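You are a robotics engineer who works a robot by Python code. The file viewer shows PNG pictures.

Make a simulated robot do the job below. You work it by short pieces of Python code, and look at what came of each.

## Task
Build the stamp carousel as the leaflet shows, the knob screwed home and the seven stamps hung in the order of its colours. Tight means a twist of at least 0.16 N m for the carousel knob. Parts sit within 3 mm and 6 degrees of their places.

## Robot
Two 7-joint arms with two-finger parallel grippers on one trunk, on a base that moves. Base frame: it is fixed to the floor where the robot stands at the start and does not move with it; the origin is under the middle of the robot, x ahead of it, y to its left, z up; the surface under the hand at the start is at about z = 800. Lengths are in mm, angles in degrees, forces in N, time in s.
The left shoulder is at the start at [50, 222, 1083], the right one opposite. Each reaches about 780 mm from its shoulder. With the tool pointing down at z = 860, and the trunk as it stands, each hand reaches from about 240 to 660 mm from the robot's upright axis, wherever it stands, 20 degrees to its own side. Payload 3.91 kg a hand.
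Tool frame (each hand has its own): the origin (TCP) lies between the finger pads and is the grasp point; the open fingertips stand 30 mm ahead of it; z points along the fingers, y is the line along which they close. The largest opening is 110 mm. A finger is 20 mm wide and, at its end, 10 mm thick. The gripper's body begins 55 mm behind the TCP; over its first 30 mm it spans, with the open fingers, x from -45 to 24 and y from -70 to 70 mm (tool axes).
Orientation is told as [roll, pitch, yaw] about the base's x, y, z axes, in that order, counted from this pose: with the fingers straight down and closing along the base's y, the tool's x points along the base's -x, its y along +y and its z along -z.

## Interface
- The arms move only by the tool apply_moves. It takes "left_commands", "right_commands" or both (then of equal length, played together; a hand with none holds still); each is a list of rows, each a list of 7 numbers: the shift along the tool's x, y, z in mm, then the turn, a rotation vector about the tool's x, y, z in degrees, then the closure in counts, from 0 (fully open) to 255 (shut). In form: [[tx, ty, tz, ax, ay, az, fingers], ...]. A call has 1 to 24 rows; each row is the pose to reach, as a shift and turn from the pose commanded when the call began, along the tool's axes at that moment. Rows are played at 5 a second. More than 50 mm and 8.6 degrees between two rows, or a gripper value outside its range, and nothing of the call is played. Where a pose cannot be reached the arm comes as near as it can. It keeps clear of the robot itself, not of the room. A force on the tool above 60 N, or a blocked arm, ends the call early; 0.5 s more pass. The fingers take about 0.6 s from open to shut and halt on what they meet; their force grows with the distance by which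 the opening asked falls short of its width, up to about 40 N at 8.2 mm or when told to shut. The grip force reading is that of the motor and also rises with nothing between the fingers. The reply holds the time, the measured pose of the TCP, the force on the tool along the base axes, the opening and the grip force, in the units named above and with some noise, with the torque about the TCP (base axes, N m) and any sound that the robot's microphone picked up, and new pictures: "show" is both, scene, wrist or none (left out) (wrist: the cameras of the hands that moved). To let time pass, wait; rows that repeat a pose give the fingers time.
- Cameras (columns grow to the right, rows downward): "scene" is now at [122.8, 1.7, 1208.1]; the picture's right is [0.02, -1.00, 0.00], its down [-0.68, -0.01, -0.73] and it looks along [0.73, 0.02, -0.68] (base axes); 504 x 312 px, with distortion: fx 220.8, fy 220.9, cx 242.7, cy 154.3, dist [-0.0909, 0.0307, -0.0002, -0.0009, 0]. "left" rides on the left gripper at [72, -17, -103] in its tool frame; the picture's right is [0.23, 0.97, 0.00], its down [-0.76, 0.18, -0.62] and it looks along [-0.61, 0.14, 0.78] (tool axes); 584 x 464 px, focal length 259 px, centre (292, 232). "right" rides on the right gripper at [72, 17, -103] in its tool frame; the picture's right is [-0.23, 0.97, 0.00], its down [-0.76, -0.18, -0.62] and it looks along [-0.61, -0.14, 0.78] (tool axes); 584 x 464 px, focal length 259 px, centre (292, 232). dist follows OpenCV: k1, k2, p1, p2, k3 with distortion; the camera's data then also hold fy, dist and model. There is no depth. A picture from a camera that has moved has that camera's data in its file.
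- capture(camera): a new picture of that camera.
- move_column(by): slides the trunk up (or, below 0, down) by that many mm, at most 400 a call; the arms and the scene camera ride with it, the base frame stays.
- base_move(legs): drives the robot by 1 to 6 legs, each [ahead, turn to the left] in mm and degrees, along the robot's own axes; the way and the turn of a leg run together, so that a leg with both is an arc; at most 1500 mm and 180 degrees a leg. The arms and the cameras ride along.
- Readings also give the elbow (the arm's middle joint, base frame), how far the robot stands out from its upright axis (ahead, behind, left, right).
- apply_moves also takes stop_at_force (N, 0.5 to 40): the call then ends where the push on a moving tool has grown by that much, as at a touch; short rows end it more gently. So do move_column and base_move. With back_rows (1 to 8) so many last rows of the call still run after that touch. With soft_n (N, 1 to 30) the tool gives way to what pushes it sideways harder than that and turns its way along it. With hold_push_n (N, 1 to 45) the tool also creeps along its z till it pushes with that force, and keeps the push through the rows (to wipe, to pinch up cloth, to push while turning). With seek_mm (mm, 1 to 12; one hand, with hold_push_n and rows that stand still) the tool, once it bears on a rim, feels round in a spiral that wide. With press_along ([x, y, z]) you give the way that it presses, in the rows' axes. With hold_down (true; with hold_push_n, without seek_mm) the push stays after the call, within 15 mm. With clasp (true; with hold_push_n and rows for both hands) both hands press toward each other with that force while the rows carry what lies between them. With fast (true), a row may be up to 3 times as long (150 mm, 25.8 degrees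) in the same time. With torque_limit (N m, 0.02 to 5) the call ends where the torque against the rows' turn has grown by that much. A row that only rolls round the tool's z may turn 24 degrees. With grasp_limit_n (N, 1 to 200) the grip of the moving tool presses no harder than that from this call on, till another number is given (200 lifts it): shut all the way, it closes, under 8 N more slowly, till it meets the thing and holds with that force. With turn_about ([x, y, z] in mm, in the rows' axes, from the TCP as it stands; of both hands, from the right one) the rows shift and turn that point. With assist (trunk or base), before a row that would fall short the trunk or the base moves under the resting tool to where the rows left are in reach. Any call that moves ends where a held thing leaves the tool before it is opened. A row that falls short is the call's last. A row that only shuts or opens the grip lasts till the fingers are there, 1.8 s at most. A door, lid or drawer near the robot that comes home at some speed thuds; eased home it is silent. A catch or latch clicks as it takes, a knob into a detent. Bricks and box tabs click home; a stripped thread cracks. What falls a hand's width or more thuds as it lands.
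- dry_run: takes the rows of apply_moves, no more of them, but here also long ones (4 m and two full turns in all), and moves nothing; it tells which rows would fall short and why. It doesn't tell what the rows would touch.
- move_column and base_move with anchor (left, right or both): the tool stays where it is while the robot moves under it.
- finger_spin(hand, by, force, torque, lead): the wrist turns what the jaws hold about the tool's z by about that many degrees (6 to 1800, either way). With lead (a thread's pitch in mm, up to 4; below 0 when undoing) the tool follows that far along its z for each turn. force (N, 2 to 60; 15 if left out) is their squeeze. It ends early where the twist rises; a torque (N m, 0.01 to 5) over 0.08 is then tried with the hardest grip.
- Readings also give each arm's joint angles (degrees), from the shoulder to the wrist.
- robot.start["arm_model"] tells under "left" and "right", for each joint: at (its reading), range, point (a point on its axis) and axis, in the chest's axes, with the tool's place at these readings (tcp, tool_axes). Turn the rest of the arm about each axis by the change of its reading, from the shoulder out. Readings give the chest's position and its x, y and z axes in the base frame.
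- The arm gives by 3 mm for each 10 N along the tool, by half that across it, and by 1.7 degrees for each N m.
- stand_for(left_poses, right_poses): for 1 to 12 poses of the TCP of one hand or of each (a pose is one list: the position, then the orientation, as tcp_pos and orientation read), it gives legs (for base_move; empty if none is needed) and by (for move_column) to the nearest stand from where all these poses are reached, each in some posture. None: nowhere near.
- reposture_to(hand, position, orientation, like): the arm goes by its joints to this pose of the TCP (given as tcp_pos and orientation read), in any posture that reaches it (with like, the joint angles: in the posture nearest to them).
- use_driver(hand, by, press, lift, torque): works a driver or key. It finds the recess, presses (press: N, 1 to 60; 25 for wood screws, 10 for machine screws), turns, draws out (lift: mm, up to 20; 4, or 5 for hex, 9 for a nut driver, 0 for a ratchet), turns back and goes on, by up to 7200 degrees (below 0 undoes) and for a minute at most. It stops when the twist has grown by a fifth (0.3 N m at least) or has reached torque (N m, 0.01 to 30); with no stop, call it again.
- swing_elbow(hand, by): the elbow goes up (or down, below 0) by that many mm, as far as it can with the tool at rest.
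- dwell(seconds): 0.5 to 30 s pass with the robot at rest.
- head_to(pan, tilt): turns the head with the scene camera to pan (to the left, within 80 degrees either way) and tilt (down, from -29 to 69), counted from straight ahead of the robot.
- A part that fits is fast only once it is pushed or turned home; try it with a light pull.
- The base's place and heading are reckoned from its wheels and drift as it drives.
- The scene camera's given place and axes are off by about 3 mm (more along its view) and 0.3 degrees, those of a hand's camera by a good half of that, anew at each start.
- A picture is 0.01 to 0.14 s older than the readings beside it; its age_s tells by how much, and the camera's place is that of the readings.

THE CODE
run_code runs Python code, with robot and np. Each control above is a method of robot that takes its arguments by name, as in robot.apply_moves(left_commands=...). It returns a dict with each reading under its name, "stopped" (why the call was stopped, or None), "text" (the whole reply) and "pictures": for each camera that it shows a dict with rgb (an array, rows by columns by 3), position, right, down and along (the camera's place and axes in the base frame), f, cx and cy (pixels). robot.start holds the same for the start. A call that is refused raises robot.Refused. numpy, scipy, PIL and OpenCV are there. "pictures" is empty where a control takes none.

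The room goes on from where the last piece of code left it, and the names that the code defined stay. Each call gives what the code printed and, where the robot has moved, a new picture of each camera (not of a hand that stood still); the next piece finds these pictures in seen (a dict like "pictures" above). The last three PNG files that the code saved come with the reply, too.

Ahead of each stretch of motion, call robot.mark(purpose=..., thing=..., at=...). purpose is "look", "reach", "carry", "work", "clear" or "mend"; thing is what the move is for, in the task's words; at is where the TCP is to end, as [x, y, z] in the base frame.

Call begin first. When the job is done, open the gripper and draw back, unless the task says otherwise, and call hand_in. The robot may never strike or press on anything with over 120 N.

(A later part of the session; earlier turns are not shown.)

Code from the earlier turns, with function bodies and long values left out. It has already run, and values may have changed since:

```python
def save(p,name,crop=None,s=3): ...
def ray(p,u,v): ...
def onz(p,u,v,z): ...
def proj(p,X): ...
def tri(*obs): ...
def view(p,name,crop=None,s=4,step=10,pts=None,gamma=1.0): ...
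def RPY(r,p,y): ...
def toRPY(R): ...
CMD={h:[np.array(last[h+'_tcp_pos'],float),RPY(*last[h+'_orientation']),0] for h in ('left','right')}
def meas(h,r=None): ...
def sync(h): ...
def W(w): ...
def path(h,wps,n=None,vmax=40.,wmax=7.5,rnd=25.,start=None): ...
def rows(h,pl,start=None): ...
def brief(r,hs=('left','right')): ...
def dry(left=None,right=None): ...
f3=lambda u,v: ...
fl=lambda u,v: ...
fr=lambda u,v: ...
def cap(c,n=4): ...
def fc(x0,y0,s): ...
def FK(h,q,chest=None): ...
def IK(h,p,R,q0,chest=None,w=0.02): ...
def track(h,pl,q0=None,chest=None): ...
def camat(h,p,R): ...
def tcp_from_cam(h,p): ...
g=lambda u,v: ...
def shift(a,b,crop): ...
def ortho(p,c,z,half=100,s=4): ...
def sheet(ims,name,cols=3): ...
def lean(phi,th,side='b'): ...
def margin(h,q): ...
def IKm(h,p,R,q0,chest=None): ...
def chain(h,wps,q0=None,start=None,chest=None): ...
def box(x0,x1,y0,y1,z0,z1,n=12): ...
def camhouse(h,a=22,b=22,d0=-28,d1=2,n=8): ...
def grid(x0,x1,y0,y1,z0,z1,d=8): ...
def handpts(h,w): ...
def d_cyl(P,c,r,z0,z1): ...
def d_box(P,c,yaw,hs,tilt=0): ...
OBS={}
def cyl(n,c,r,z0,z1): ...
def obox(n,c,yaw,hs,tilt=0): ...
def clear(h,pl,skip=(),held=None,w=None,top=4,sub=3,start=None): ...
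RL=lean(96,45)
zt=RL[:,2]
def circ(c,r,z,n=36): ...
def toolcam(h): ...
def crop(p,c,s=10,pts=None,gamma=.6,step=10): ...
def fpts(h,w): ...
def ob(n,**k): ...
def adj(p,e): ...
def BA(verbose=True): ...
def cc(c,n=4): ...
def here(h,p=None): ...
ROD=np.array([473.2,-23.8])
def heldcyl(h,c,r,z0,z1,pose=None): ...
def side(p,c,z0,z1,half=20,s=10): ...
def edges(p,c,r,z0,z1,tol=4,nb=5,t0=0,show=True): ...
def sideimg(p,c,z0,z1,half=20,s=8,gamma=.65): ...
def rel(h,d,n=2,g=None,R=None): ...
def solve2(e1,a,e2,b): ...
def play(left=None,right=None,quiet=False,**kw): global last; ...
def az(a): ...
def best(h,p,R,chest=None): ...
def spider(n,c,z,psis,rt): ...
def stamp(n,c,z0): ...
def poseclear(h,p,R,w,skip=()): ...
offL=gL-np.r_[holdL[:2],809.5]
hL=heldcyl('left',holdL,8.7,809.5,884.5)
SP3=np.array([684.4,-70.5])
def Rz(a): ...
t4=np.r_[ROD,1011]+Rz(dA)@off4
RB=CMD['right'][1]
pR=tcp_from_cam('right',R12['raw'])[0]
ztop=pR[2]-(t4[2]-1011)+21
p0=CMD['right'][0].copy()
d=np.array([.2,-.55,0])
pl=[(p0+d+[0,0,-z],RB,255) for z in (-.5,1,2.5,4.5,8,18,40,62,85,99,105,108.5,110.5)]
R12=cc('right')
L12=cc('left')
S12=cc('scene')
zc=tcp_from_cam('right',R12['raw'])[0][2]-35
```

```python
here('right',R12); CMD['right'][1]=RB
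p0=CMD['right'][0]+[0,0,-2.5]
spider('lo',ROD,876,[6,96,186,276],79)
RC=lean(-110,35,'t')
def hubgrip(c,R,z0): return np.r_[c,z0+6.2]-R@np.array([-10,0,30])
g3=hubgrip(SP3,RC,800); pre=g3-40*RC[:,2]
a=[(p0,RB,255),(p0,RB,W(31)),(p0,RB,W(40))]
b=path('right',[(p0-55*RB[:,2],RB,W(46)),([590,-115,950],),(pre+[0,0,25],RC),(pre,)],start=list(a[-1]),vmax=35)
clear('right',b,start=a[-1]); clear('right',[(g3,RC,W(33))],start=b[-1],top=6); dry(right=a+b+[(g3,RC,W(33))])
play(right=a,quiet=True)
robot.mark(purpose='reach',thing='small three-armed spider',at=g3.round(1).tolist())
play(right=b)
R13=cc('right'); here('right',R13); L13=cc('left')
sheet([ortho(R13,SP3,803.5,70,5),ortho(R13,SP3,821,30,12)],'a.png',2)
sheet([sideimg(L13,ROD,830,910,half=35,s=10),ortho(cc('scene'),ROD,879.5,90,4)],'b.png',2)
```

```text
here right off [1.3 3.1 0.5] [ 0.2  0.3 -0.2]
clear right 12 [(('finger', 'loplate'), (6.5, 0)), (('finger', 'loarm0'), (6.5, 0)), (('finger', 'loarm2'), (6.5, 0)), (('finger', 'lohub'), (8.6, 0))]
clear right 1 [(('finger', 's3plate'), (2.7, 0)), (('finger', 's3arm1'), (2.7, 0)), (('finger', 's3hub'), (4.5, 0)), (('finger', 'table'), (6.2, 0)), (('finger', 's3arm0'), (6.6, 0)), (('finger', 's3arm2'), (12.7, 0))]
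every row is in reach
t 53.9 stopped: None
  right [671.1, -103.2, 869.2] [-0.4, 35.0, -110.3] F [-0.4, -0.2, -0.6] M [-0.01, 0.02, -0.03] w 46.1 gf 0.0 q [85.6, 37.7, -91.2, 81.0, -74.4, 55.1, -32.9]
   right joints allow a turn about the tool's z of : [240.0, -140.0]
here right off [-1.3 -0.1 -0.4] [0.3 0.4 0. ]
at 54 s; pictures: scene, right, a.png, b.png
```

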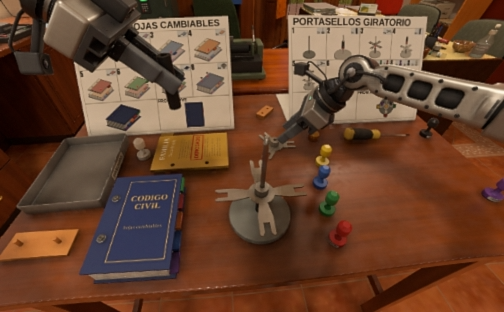

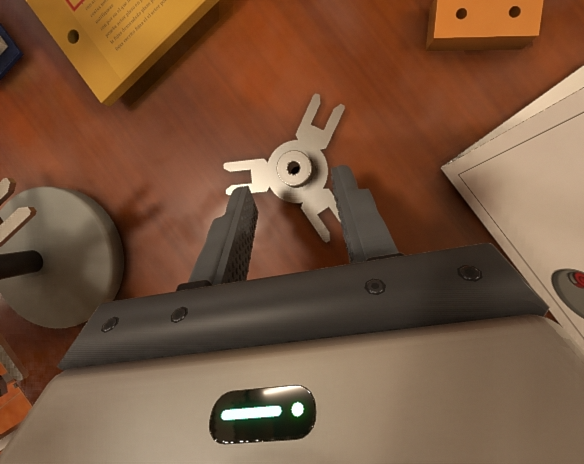

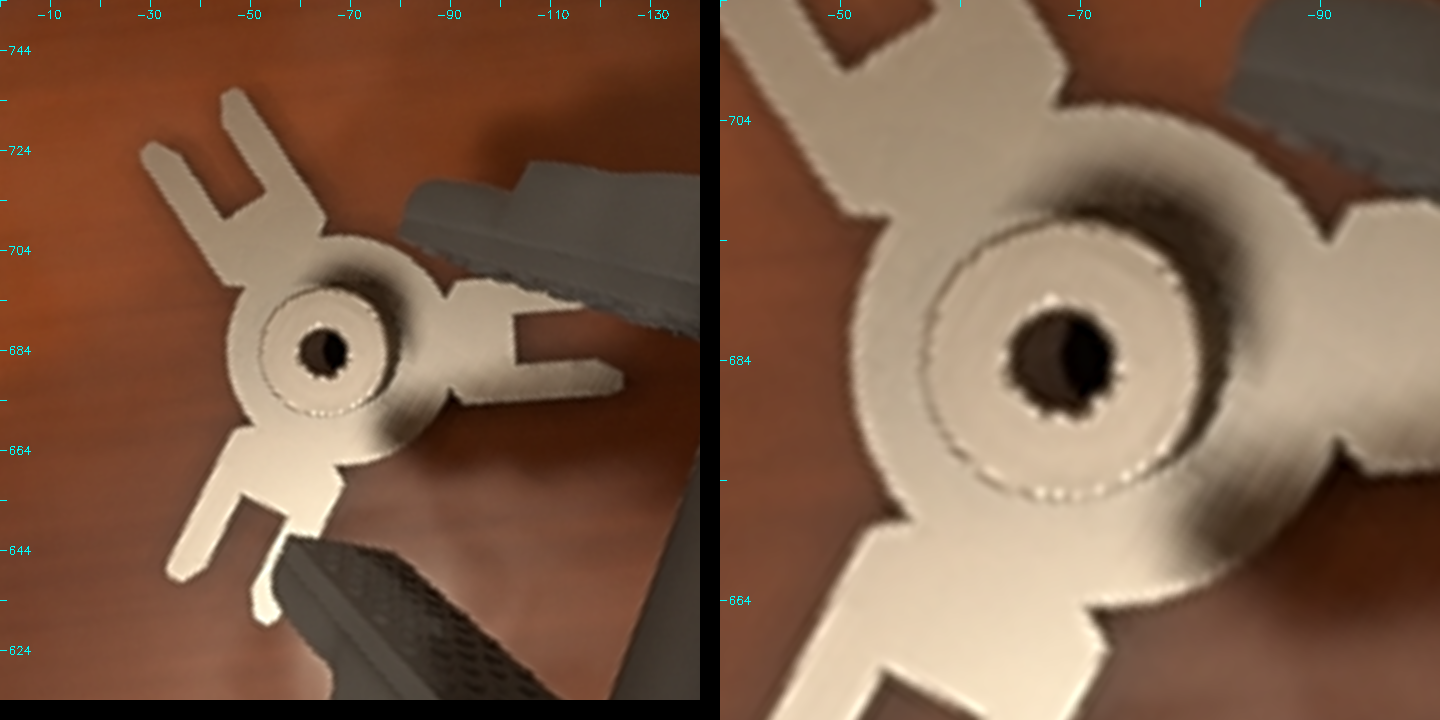

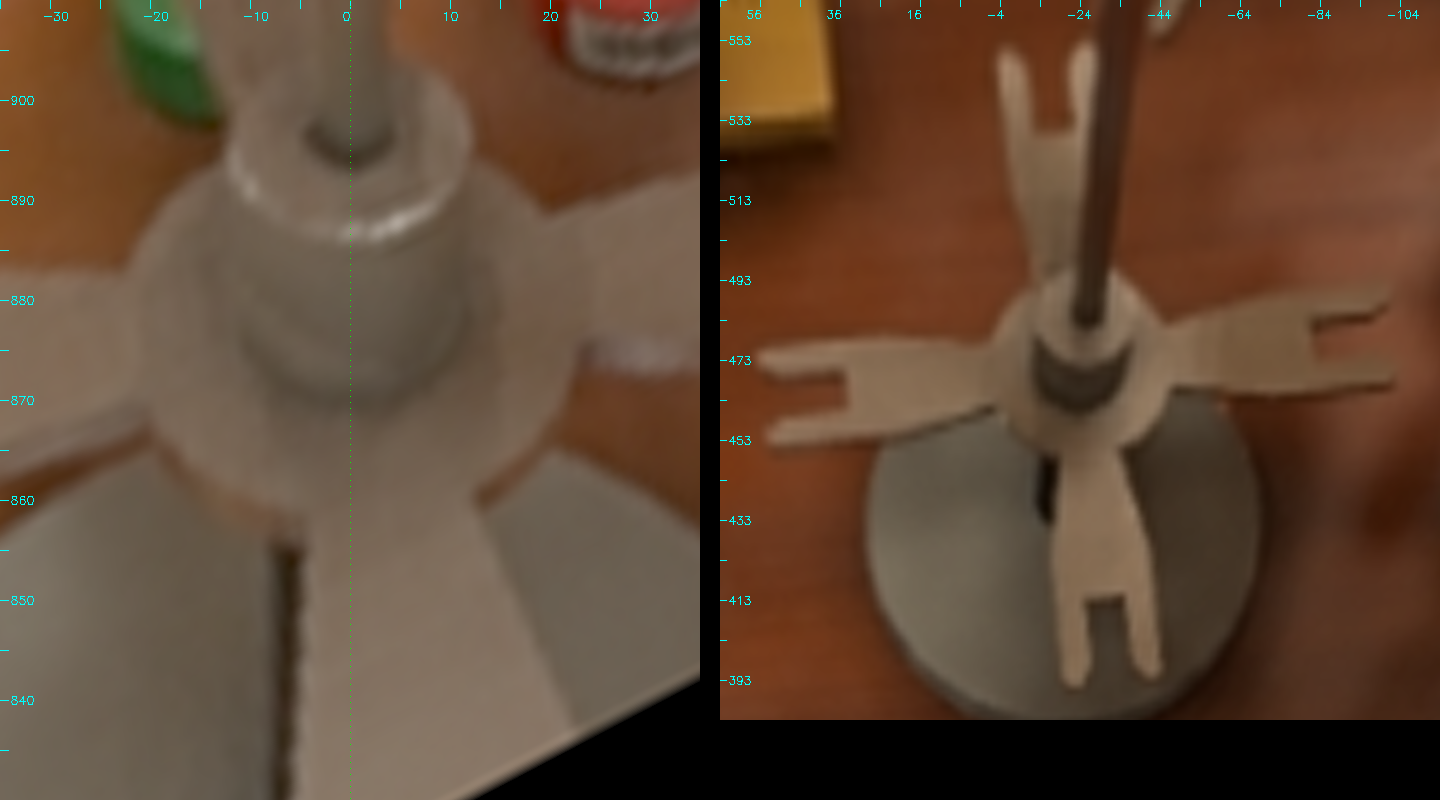

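```python
SP3=np.array([684.4,-68.8])
here('left',L13); CMD['left'][1]=RL
tg=np.r_[ROD,1007]+offL
pl=path('left',[(tg+[2,10,12],),(tg,)],vmax=35,rnd=15)
clear('left',pl,held=hL,w=17)
robot.mark(purpose='carry',thing='long spacer tube',at=(np.r_[ROD,896]+offL).round(1).tolist())
play(left=pl)
def tubecheck(zb):
    global La,Sa
    La=cc('left');Sa=cc('scene'); print(tcp_from_cam('left',La['raw'])[0]-tg)
    a,e1=edges(La,ROD,4,945,985,tol=2);b,_=edges(La,ROD,8.7,zb+4,zb+26,tol=4)
    c,e2=edges(Sa,ROD,4,925,985,tol=2.5);d,_=edges(Sa,ROD,8.7,zb+1,zb+13,tol=4,nb=3)
    off=solve2(e1,np.median(b[:,1])-np.median(a[:,1]),e2,np.median(d[:,1])-np.median(c[:,1])); print('offset',np.round(off,2).tolist())
    sheet([sideimg(La,ROD,970,1090),sideimg(Sa,ROD,970,1090)],'a.png',2); return off
off=tubecheck(1007)
```

```text
here left off [1.3 0.1 2.1] [-0.2 -0.1 -0.1]
clear left 6 [(('held', 'rod'), (6.9, 5)), (('finger', 'rod'), (32.1, 5)), (('body', 'rod'), (102.5, 5)), (('held', 'lohub'), (110.0, 5))]
t 55.4 stopped: None
  left [471.1, -15.2, 1059.5] [0.1, -45.0, -84.1] F [-0.1, -0.3, -0.3] M [0.0, 0.03, 0.02] w 17.3 gf 39.7 q [117.1, 39.5, -94.6, 118.9, 119.4, -46.3, -7.4]
   left joints allow a turn about the tool's z of : [170.0, -210.0]
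[-0.5 -2.7 -2.3]
 e [-0.98, -0.22] z,centre,width [[981.0, 0.33, 7.61], [973.0, 0.32, 7.54], [965.0, 0.47, 7.84], [957.0, 0.62, 8.25], [949.0, 0.51, 7.81]]
 e [-0.98, -0.22] z,centre,width [[1030.8, 0.84, 17.04], [1026.4, 0.77, 17.12], [1022.0, 0.74, 17.14], [1017.6, 0.72, 17.03], [1013.2, 0.76, 17.03]]
 e [-0.11, -0.99] z,centre,width [[979.0, 0.93, 7.95], [967.0, 1.6, 9.25], [955.0, 0.89, 7.92], [943.0, 0.83, 7.97], [931.0, 0.86, 7.66]]
 e [-0.11, -0.99] z,centre,width [[1018.0, 1.91, 17.26], [1014.0, 1.92, 17.51], [1010.0, 2.01, 17.57]]
offset [-0.06, -1.04]
at 55 s; pictures: scene, left, a.png
```

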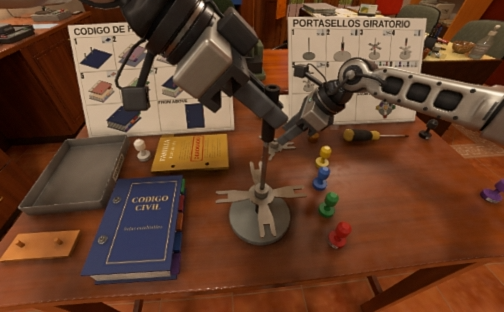

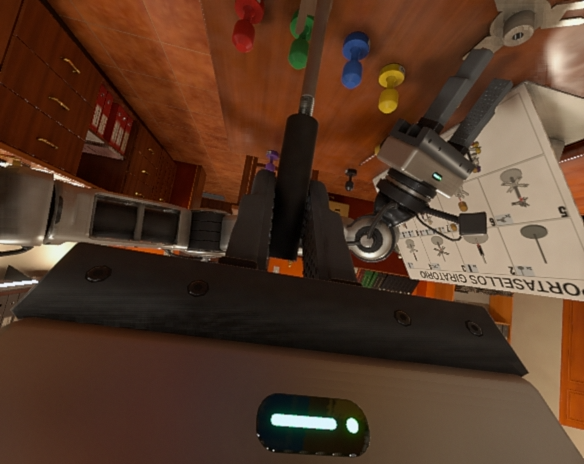

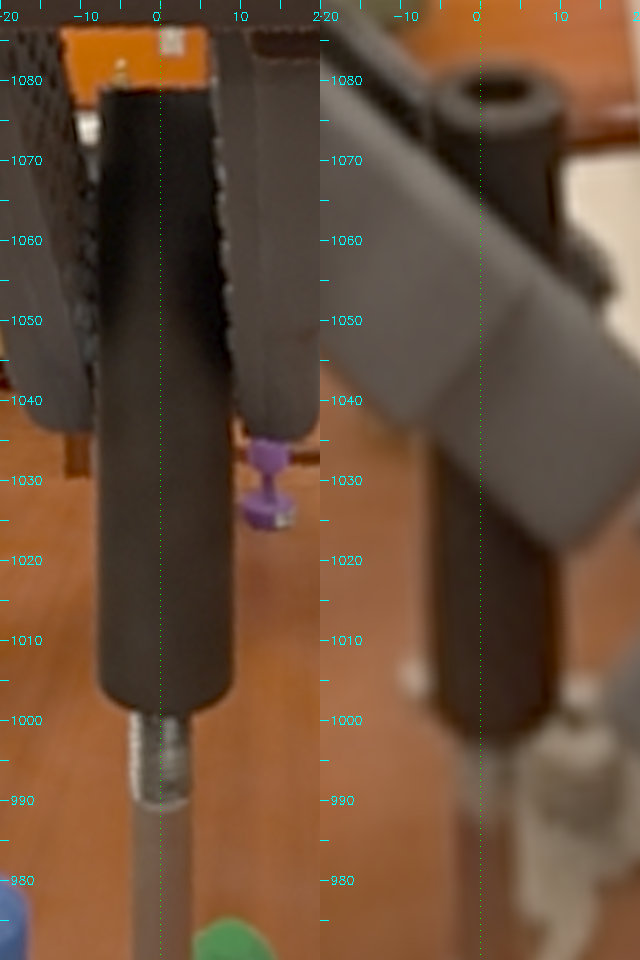

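```python
p0=CMD['left'][0].copy(); d=np.array([.05,.85,0])
pl=[(p0+d+[0,0,-z],RL,255) for z in (1,3,6,10,13,16,19,26,45,68,88,99,104,107)]
r=play(left=pl,stop_at_force=7,soft_n=2)
La=cc('left'); zc=tcp_from_cam('left',La['raw'])[0][2]-offL[2]; print(zc)
sheet([sideimg(La,ROD,zc-30,zc+85,half=25)],'a.png',1)
```

```text
resync left [-2.7 -1.5 91.6]
t 57.5 stopped: stopped in row 8 (left hand): the force on the tool changed by as much as was asked; the commanded pose now lies on the row's line, as far along as the tool got
  left [469.5, -14.6, 1046.5] [0.5, -45.4, -84.4] F [-0.2, -0.1, -0.6] M [-0.02, -0.02, -0.01] w 17.3 gf 39.9 q [115.5, 40.2, -95.5, 120.5, 116.8, -44.6, -6.8]
   left joints allow a turn about the tool's z of : [170.0, -210.0]
   stopped in row 8 (left hand) : the force on the tool changed by as much as was asked; the commanded pose now lies on the row's line, as far along as the tool got
992.7146249298172
at 57 s; pictures: scene, left, a.png
```

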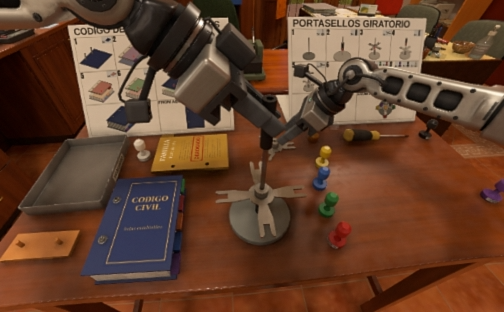

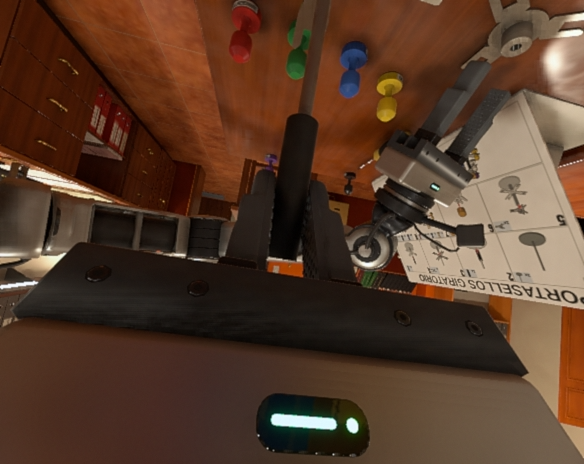

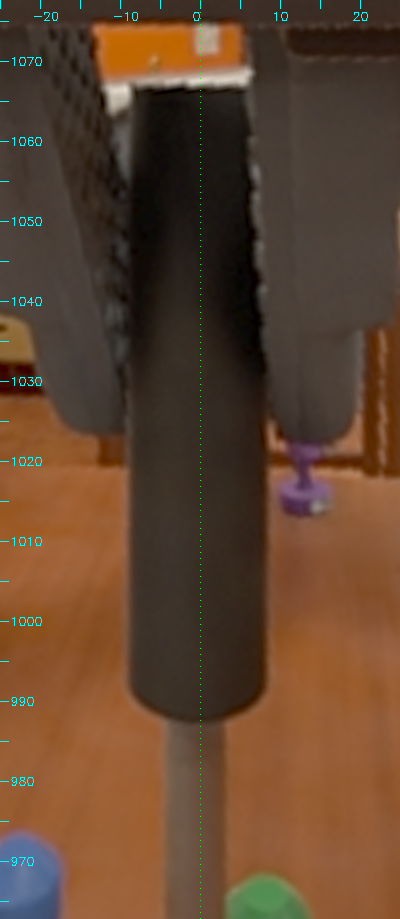

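```python
La=cc('left',8);Sa=cc('scene',8);zb=992
a,e1=edges(La,ROD,4,972,986,tol=2,nb=3);b,_=edges(La,ROD,8.7,zb+2,zb+22,tol=3)
c,e2=edges(Sa,ROD,4,925,980,tol=2.5,nb=8);d,_=edges(Sa,ROD,8.7,zb+1,zb+13,tol=4,nb=3)
edges(Sa,ROD,8.7,1058,1066,tol=4,nb=2)
off=solve2(e1,np.median(b[:,1])-np.median(a[:,1]),e2,np.median(d[:,1])-np.median(c[:,1])); print('offset',np.round(off,2).tolist())
sheet([sideimg(La,ROD,960,1075),sideimg(Sa,ROD,960,1075)],'a.png',2)
```

```text
e [-0.98, -0.22] z,centre,width [[983.65, -0.52, 7.43], [978.95, -0.54, 7.57], [974.3, -0.56, 7.56]]
 e [-0.98, -0.22] z,centre,width [[1012.0, -0.21, 17.38], [1008.0, -0.23, 17.33], [1004.0, -0.25, 17.21], [1000.0, -0.23, 17.2], [996.0, -0.25, 17.28]]
 e [-0.11, -0.99] z,centre,width [[976.55, 0.81, 7.87], [969.65, 1.74, 10.3], [962.75, 1.09, 9.07], [955.85, 0.66, 7.74], [948.95, 0.73, 8.06], [942.05, 0.68, 8.01], [935.2, 0.64, 7.41], [928.4, 0.75, 7.74]]
 e [-0.11, -0.99] z,centre,width [[1003.0, 0.43, 17.17], [999.0, 0.51, 17.34], [995.0, 0.55, 17.34]]
 e [-0.11, -0.99] z,centre,width [[1064.0, -1.11, 20.56], [1060.0, -1.23, 23.94]]
offset [-0.38, 0.27]
at 57 s; pictures: a.png
```

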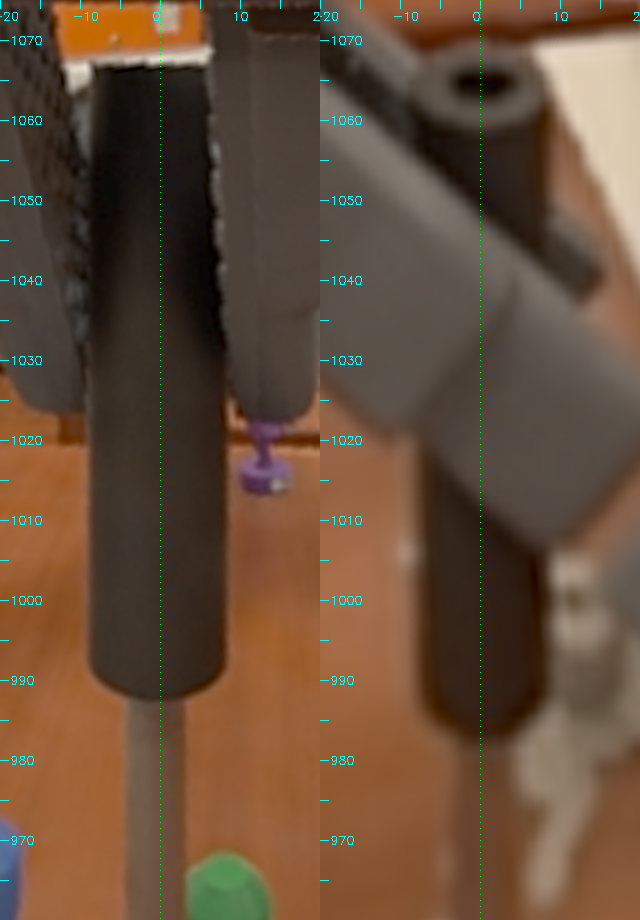

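```python
p0=CMD['left'][0].copy(); d=np.array([.35,-.3,0])
pl=[(p0+d+[0,0,-z],RL,255) for z in (-.5,1,2.5,4.5,8,18,40,62,80,88,92,94)]
r=play(left=pl,stop_at_force=7,soft_n=2)
La=cc('left'); zc=tcp_from_cam('left',La['raw'])[0][2]-offL[2]; print(zc)
sheet([sideimg(La,ROD,zc-30,zc+85,half=25)],'a.png',1)
```

```text
t 62.4 stopped: None
  left [471.5, -15.7, 953.3] [0.5, -45.4, -84.4] F [-0.3, -0.4, 0.5] M [0.0, 0.03, 0.0] w 17.3 gf 39.9 q [106.1, 39.8, -104.3, 124.5, 99.9, -34.6, -2.9]
   left joints allow a turn about the tool's z of : [170.0, -220.0]
897.3793069202446
at 62 s; pictures: scene, left, a.png
```

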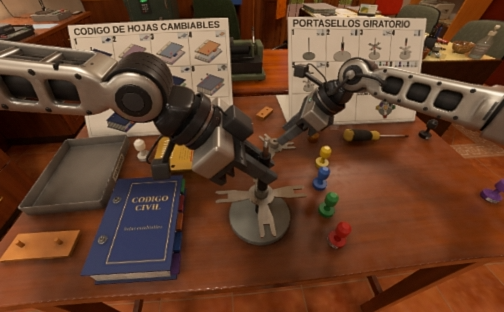

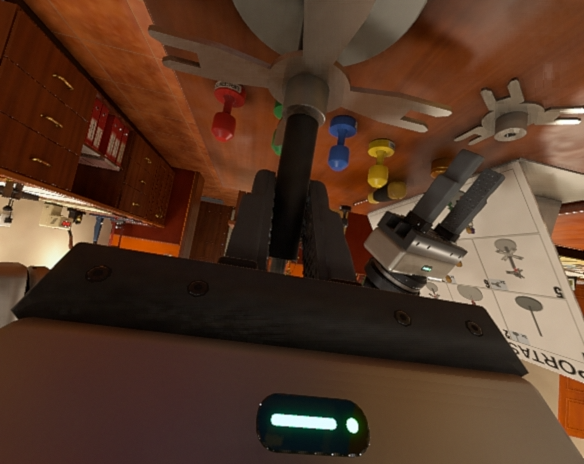

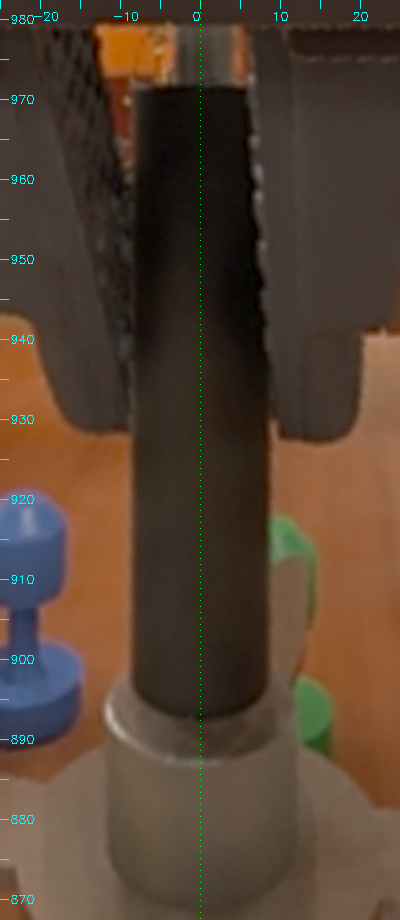

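```python
here('left',La); CMD['left'][1]=RL
cyl('tubes',ROD,9,826,970)
p0=CMD['left'][0]+[0,0,-2]
a=[(p0,RL,255),(p0,RL,W(26))]
b=path('left',[(p0-30*zt,RL,W(50)),(p0-102*zt,RL,W(80))],start=list(a[-1]),vmax=35)
clear('left',b,start=a[-1])
robot.mark(purpose='clear',thing='long spacer tube',at=b[-1][0].round(1).tolist())
play(left=a+b)
g3=hubgrip(SP3,RC,800)
robot.mark(purpose='reach',thing='small three-armed spider',at=g3.round(1).tolist())
pl=path('right',[(g3,RC,W(33))],vmax=16)
play(right=pl+[(g3,RC,255)]*2)
R14=cc('right'); here('right',R14); L14=cc('left')
sheet([ortho(R14,SP3,803.5,70,5),ortho(R14,SP3,820,30,12)],'a.png',2)
sheet([sideimg(L14,ROD,870,1010,half=30,s=7)],'b.png',1)
```

```text
here left off [ 2.  -0.4 -0.2] [-0.3 -0.3 -0.2]
clear left 5 [(('finger', 'tubes'), (7.4, 0)), (('finger', 'rod'), (12.4, 0)), (('body', 'rod'), (25.0, 0)), (('finger', 'lohub'), (27.7, 0))]
t 64.3 stopped: None
  left [463.8, 57.6, 1022.4] [0.7, -45.5, -84.6] F [-0.1, -0.3, -0.6] M [-0.03, -0.02, -0.01] w 80.1 gf 0.0 q [111.5, 55.9, -95.4, 127.4, 118.6, -48.4, -17.0]
   left joints allow a turn about the tool's z of : [160.0, -220.0]
t 66.3 stopped: None
  right [681.9, -79.1, 836.0] [0.2, 34.8, -109.9] F [0.5, 0.9, 0.1] M [0.02, -0.02, -0.02] w 22.9 gf 40.6 q [82.0, 32.5, -92.3, 76.2, -76.6, 51.5, -33.6]
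   left_mean force : [-0.18, -0.26, 0.27]
   right_mean force : [-0.07, 0.66, -0.31]
   right joints allow a turn about the tool's z of : [240.0, -140.0]
here right off [ 1.5 -1.2 -0. ] [-0.1  0.   0.1]
at 66 s; pictures: scene, right, left, a.png, b.png
```

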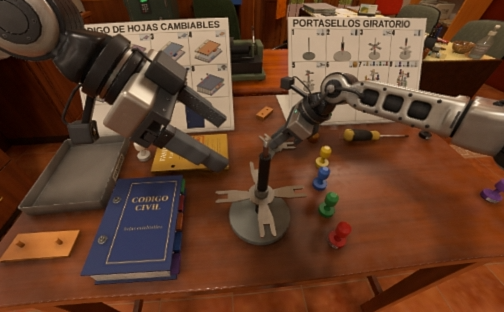

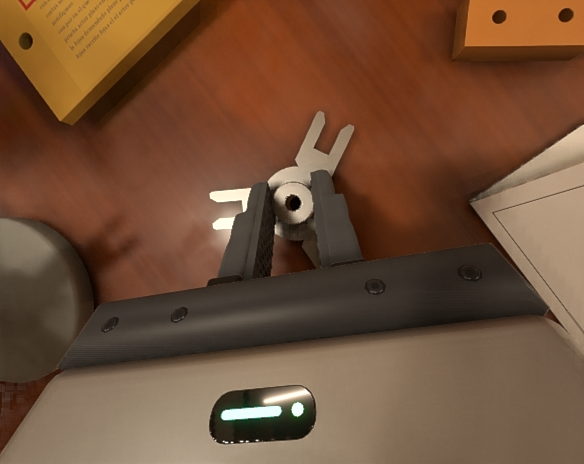

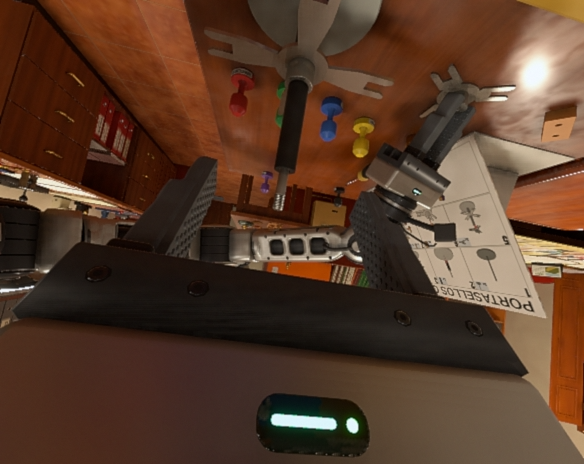

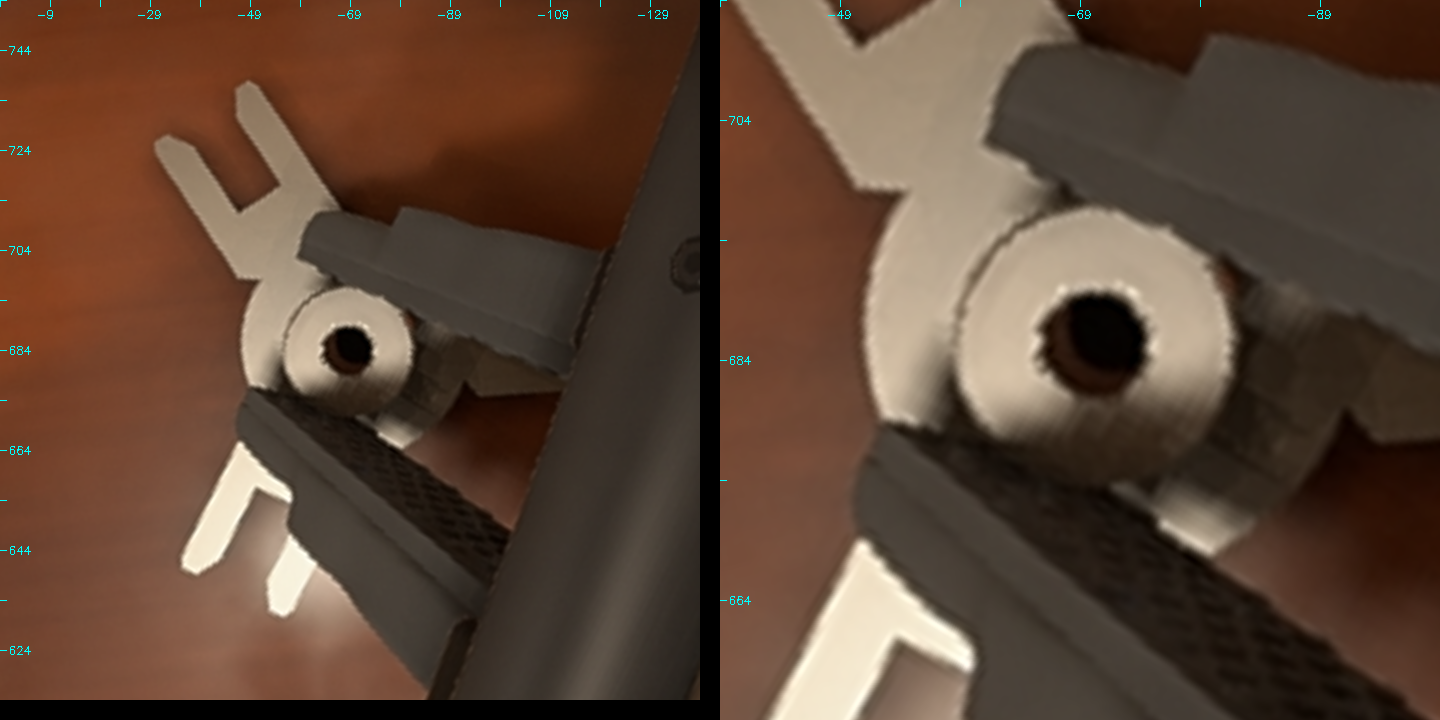

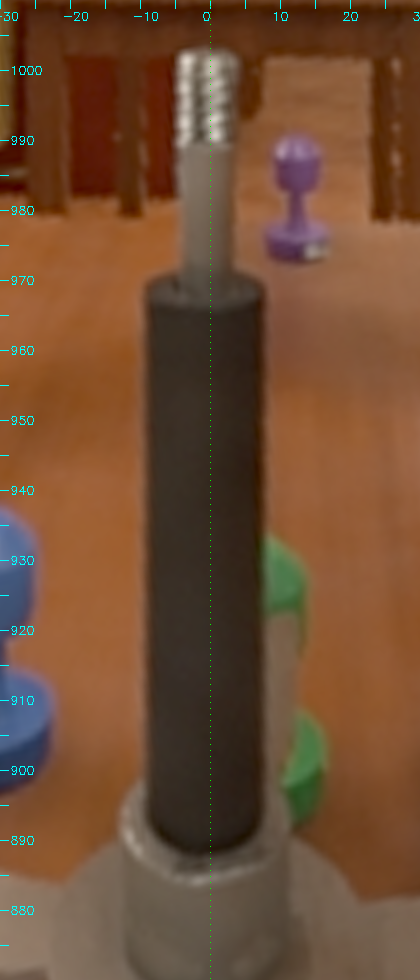

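```python
from scipy.spatial import cKDTree
def handobs(h):
    p,R,g=CMD[h]; P=np.vstack(list(handpts(h,110*(1-g/255)).values()))@R.T+p; T=cKDTree(P)
    OBS['other']=lambda Q:T.query(Q)[0]
for k in [k for k in OBS if k.startswith('s3')]: del OBS[k]
c3=np.array([685.9,-70.1,800]); p0,RC0=CMD['right'][0].copy(),CMD['right'][1].copy(); off3=p0-c3
h3=np.vstack([c3+az(a)*r+az(a+90)*t+[0,0,z] for a in(33.7,153.7,273.7) for r in(0,20,40,56) for t in(-13,0,13) for z in(0,3.5)]); h3=(h3-p0)@RC0
dA=32.6; RD=Rz(dA)@RC0; t3=np.r_[ROD,1008]+Rz(dA)@off3
pl=path('right',[(p0+[-10,0,70],),(t3+[75,-40,14],Rz(dA*.9)@RC0),(t3+[5,-4,9],RD),(t3,)],vmax=35,rnd=15)
handobs('left'); clear('right',pl,held=h3,w=23,skip=(('held','table'),));dry(right=pl)
```

```text
clear right 12 [(('held', 'rod'), (6.0, 11)), (('finger', 'table'), (9.9, 0)), (('held', 'other'), (10.3, 11)), (('finger', 'rod'), (14.3, 11))]
every row is in reach
at 66 s; pictures: scene
```

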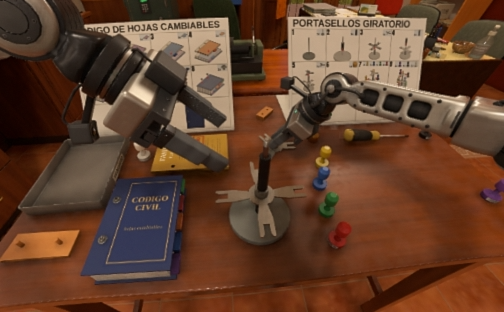

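```python
robot.mark(purpose='carry',thing='small three-armed spider',at=(t3-[0,0,39]).round(1).tolist())
play(right=pl)
R15=cc('right',8);L15=cc('left',8);S15=cc('scene'); dd=tcp_from_cam('right',R15['raw'])[0]-t3; print(dd,toRPY(tcp_from_cam('right',R15['raw'])[1]))
a,e1=edges(L15,ROD,4,975,988,tol=2,nb=3)
sheet([ortho(R15,ROD,1028+dd[2],12,25),ortho(R15,ROD,1002,12,25),sideimg(L15,ROD,975,1040,half=30,s=10),sideimg(S15,ROD,975,1040,half=30,s=10)],'a.png',2)
```

```text
t 69.1 stopped: None
  right [472.0, -32.4, 1042.4] [0.0, 34.8, -77.4] F [-0.4, 0.1, -1.1] M [0.0, 0.0, 0.02] w 22.9 gf 40.4 q [101.9, 40.7, -78.9, 111.6, -57.6, 73.1, -29.3]
   right joints allow a turn about the tool's z of : [250.0, -150.0]
[-3.3  0.6 -0.3] [ -0.2  35.1 -77.6]
 e [-0.98, -0.17] z,centre,width [[985.8, -0.56, 8.46], [981.45, -0.65, 8.29], [977.15, -0.53, 8.06]]
at 69 s; pictures: scene, right, a.png
```

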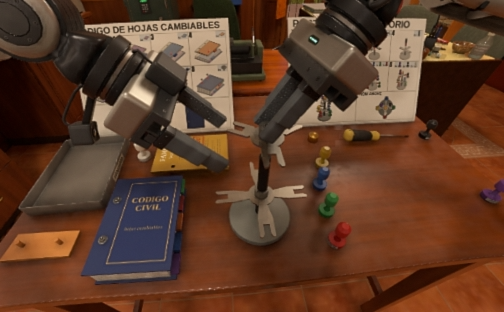

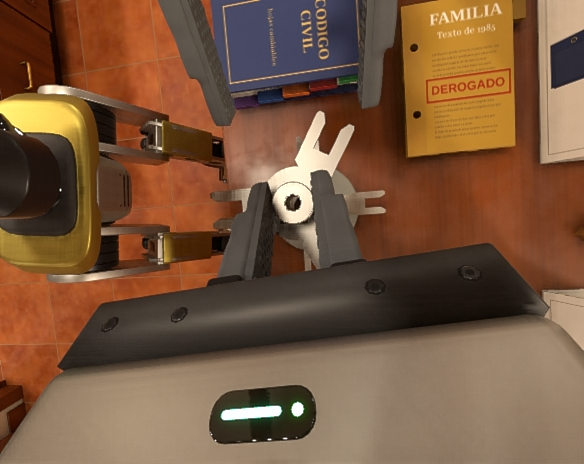

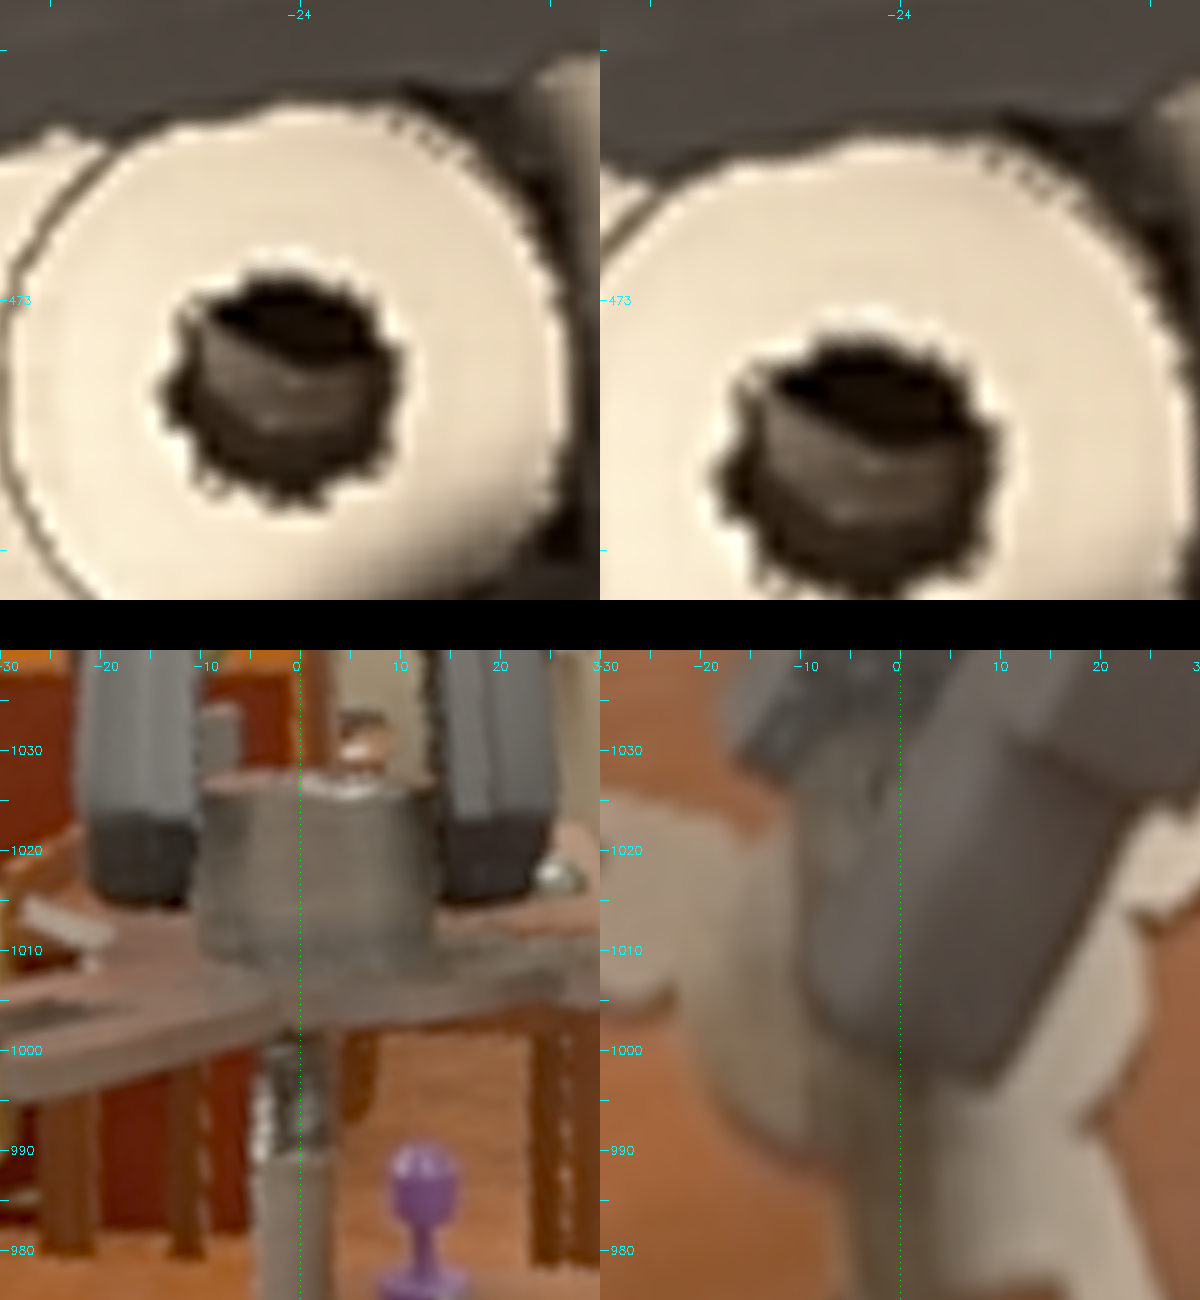

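```python
play(right=rel('right',[2.15,0.1,-3]))
R15=cc('right',12);L15=cc('left',8);S15=cc('scene',8); dd=tcp_from_cam('right',R15['raw'])[0]-t3; print(dd)
a,e1=edges(L15,ROD,4,975,988,tol=2,nb=3); edges(L15,ROD,11.8,1012,1022,tol=2,nb=3)
G=lambda im,g=.5:(255*(im/255.)**g).astype(np.uint8)
sheet([G(ortho(R15,ROD,1027+dd[2],12,25)),G(ortho(R15,ROD,1002,12,25)),sideimg(L15,ROD,975,1040,half=30,s=10),ortho(S15,ROD,1010+dd[2],60,5)],'a.png',2)
```

```text
t 70.0 stopped: None
  right [475.3, -33.8, 1041.1] [0.0, 34.8, -77.5] F [0.6, -0.1, -0.9] M [-0.03, 0.03, 0.0] w 22.9 gf 39.6 q [101.6, 40.6, -79.1, 111.3, -57.8, 73.0, -29.6]
   right joints allow a turn about the tool's z of : [250.0, -150.0]
[-1.7 -0.1 -2.2]
 e [-0.98, -0.17] z,centre,width [[985.8, -0.45, 8.5], [981.45, -0.58, 8.28], [977.15, -0.31, 7.85]]
 e [-0.98, -0.17] z,centre,width [[1020.3, 0.34, 25.02], [1016.95, -0.79, 24.14], [1013.65, -1.0, 24.93]]
at 70 s; pictures: scene, a.png
```

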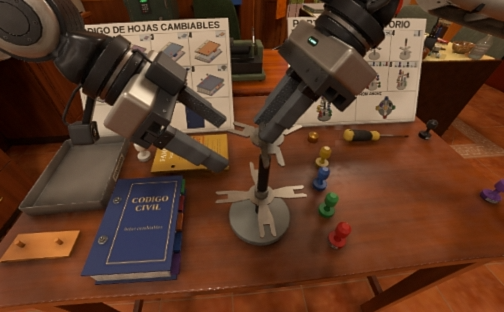

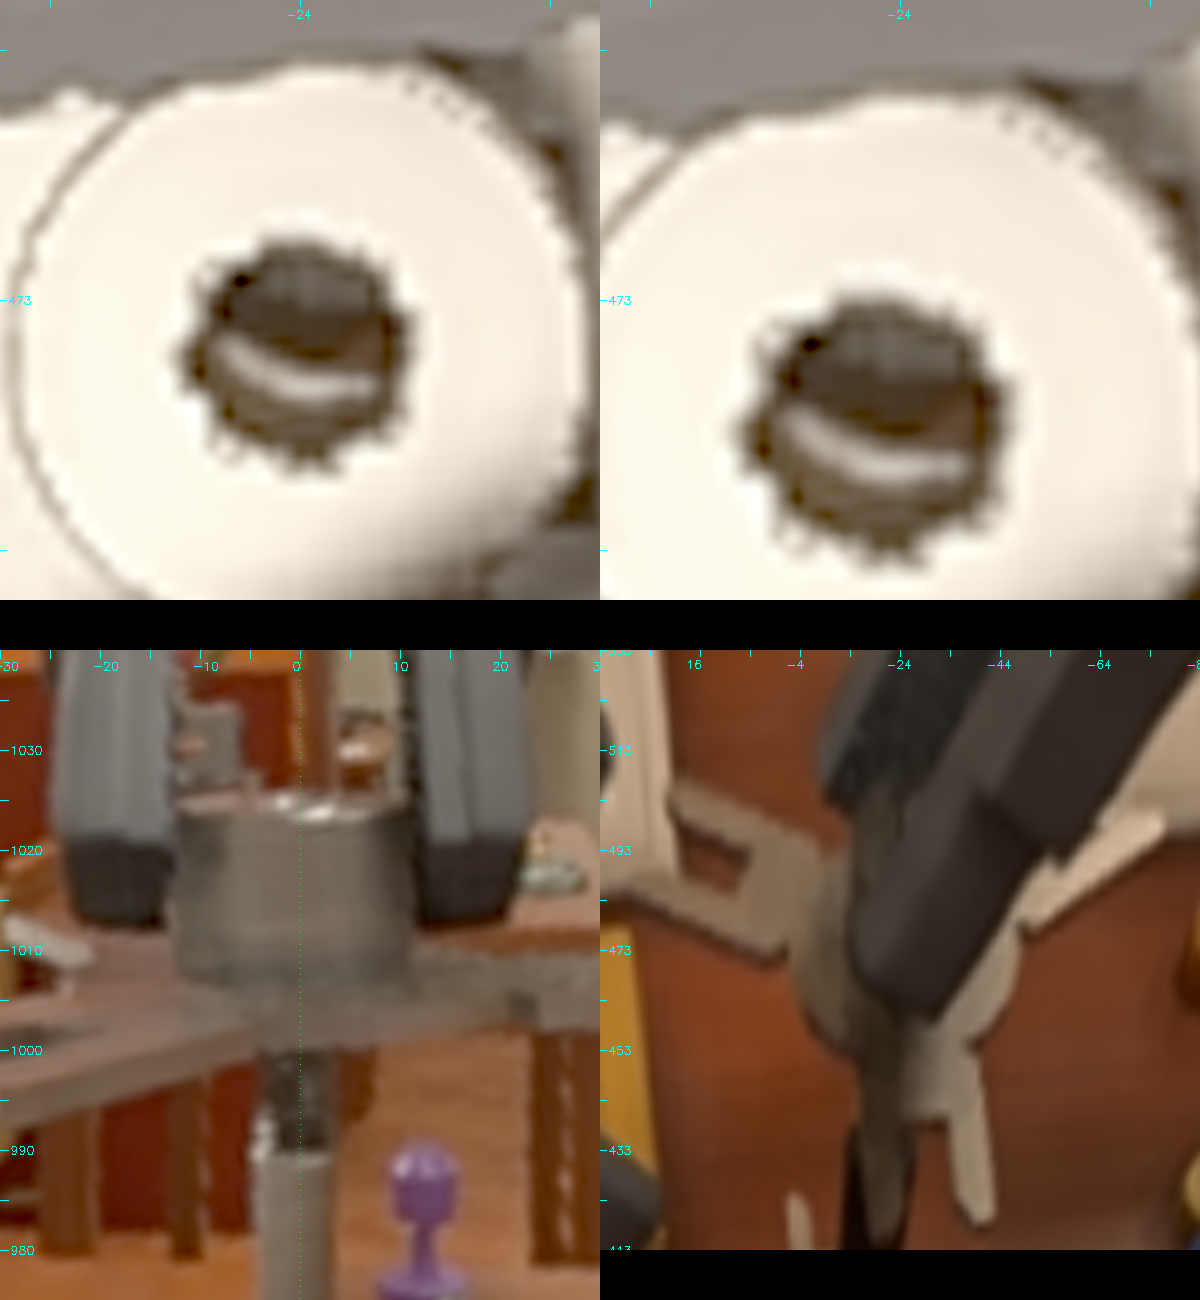

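```python
p0=CMD['right'][0].copy(); d=np.array([-.1,.1,0]); RD=CMD['right'][1]
pl=[(p0+d+[0,0,-z],RD,255) for z in (2,5,9,12.5,15,17.5,21,27,32,34.5)]
r=play(right=pl,stop_at_force=6,soft_n=2)
R16=cc('right',8);L16=cc('left',8);S16=cc('scene',8); dd=tcp_from_cam('right',R16['raw'])[0]-t3; print(dd)
sheet([G(ortho(R16,ROD,1027+dd[2],12,25)),G(ortho(R16,ROD,1002,12,25)),sideimg(L16,ROD,950,1015,half=30,s=10),ortho(S16,ROD,1010+dd[2],60,5)],'a.png',2)
```

```text
resync right [-1.9 -0.5 19.7]
t 71.8 stopped: stopped in row 7 (right hand): the force on the tool changed by as much as was asked; the commanded pose now lies on the row's line, as far along as the tool got
  right [475.3, -32.8, 1026.7] [0.1, 35.0, -77.6] F [0.5, 0.4, 0.3] M [-0.02, -0.03, -0.05] w 22.9 gf 39.7 q [99.8, 41.0, -79.8, 112.4, -59.5, 71.7, -29.9]
   right joints allow a turn about the tool's z of : [250.0, -150.0]
   stopped in row 7 (right hand) : the force on the tool changed by as much as was asked; the commanded pose now lies on the row's line, as far along as the tool got
[ -0.5   1.2 -17.3]
at 72 s; pictures: scene, right, a.png
```

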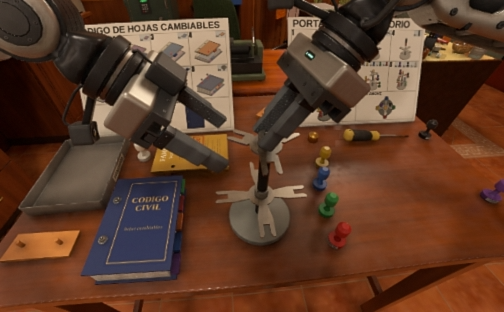

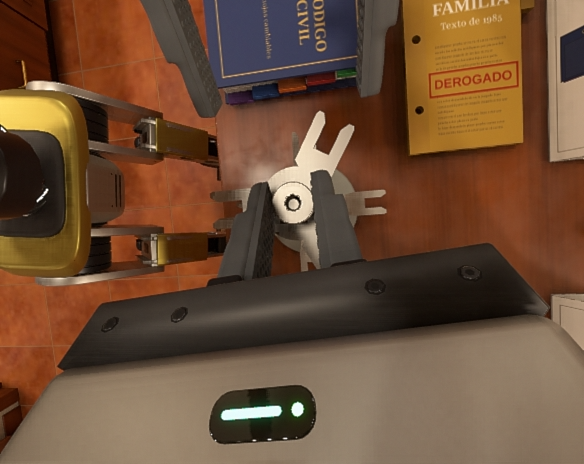

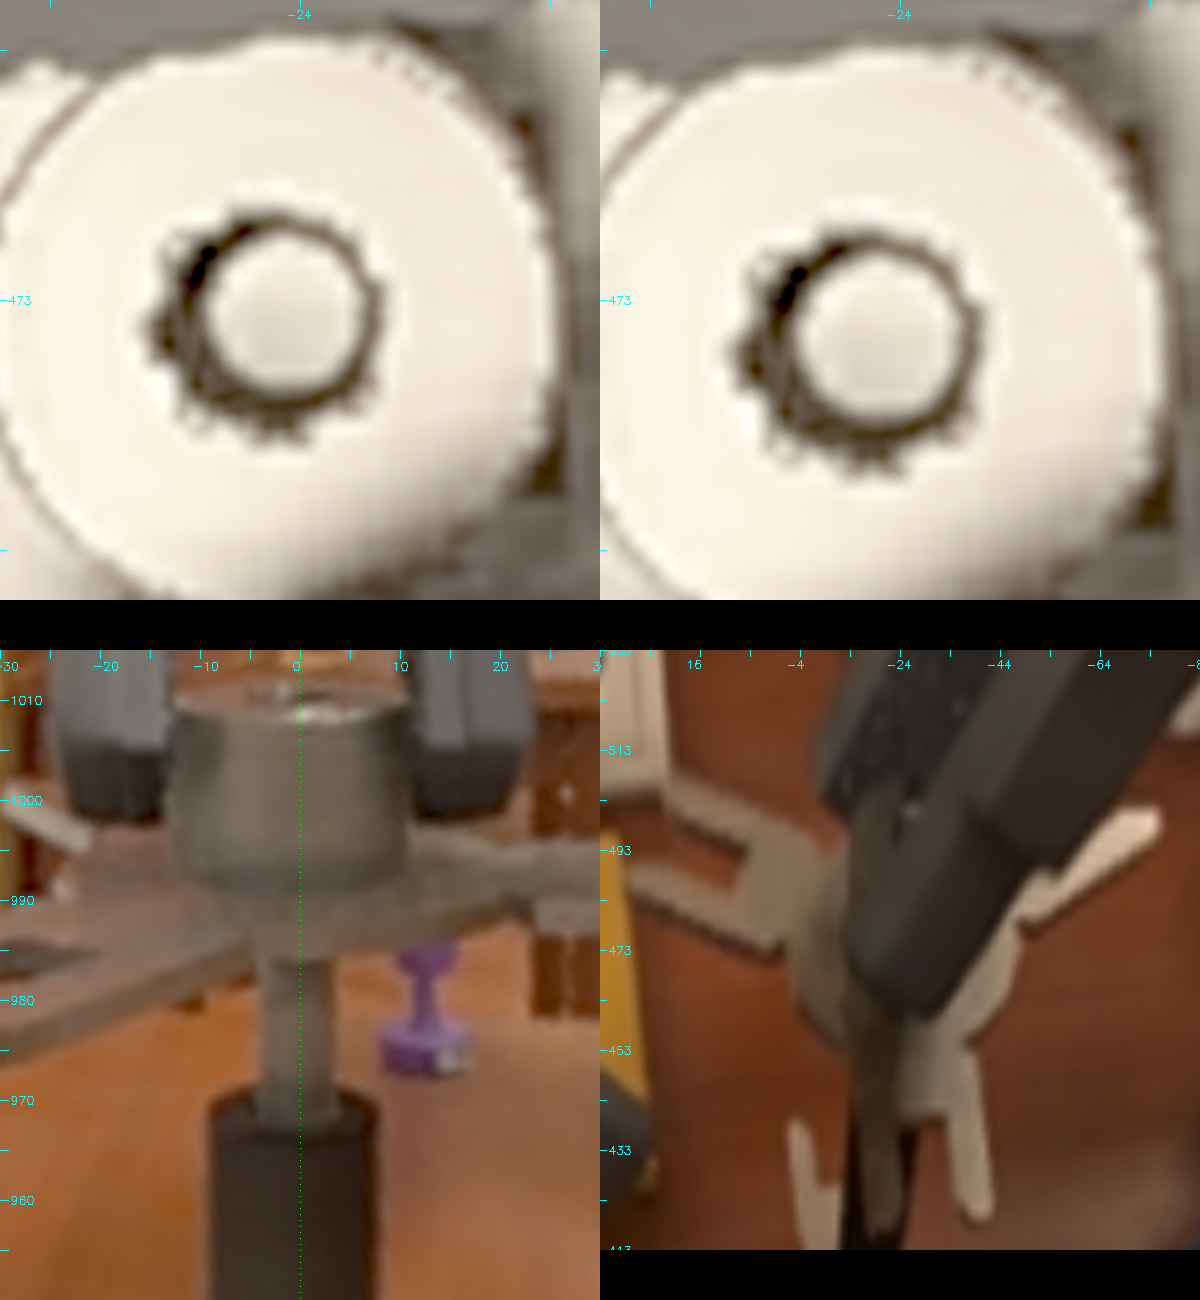

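```python
p0=CMD['right'][0].copy(); d=np.array([-.6,-.35,0])
pl=[(p0+d+[0,0,-z],RD,255) for z in (-.5,1,2.5,4.5,9,14,18,20.5)]
r=play(right=pl,stop_at_force=6,soft_n=2)
R16=cc('right',8);L16=cc('left',8);S16=cc('scene',8); dd=tcp_from_cam('right',R16['raw'])[0]-t3; print(dd)
sheet([ortho(R16,ROD,1011.5+dd[2],65,5),sideimg(L16,ROD,950,1015,half=30,s=10)],'a.png',2)
```

```text
resync right [ 0.6  0.4 20.5]
t 73.2 stopped: stopped in row 5 (right hand): the force on the tool changed by as much as was asked; the commanded pose now lies on the row's line, as far along as the tool got
  right [475.3, -32.8, 1026.7] [0.0, 34.8, -77.5] F [-0.6, 0.2, -1.2] M [-0.01, 0.02, -0.04] w 22.9 gf 40.1 q [99.8, 41.0, -79.7, 112.4, -59.6, 71.8, -29.9]
   right joints allow a turn about the tool's z of : [250.0, -150.0]
   stopped in row 5 (right hand) : the force on the tool changed by as much as was asked; the commanded pose now lies on the row's line, as far along as the tool got
[ -0.5   1.2 -17.3]
at 73 s; pictures: scene, a.png
```

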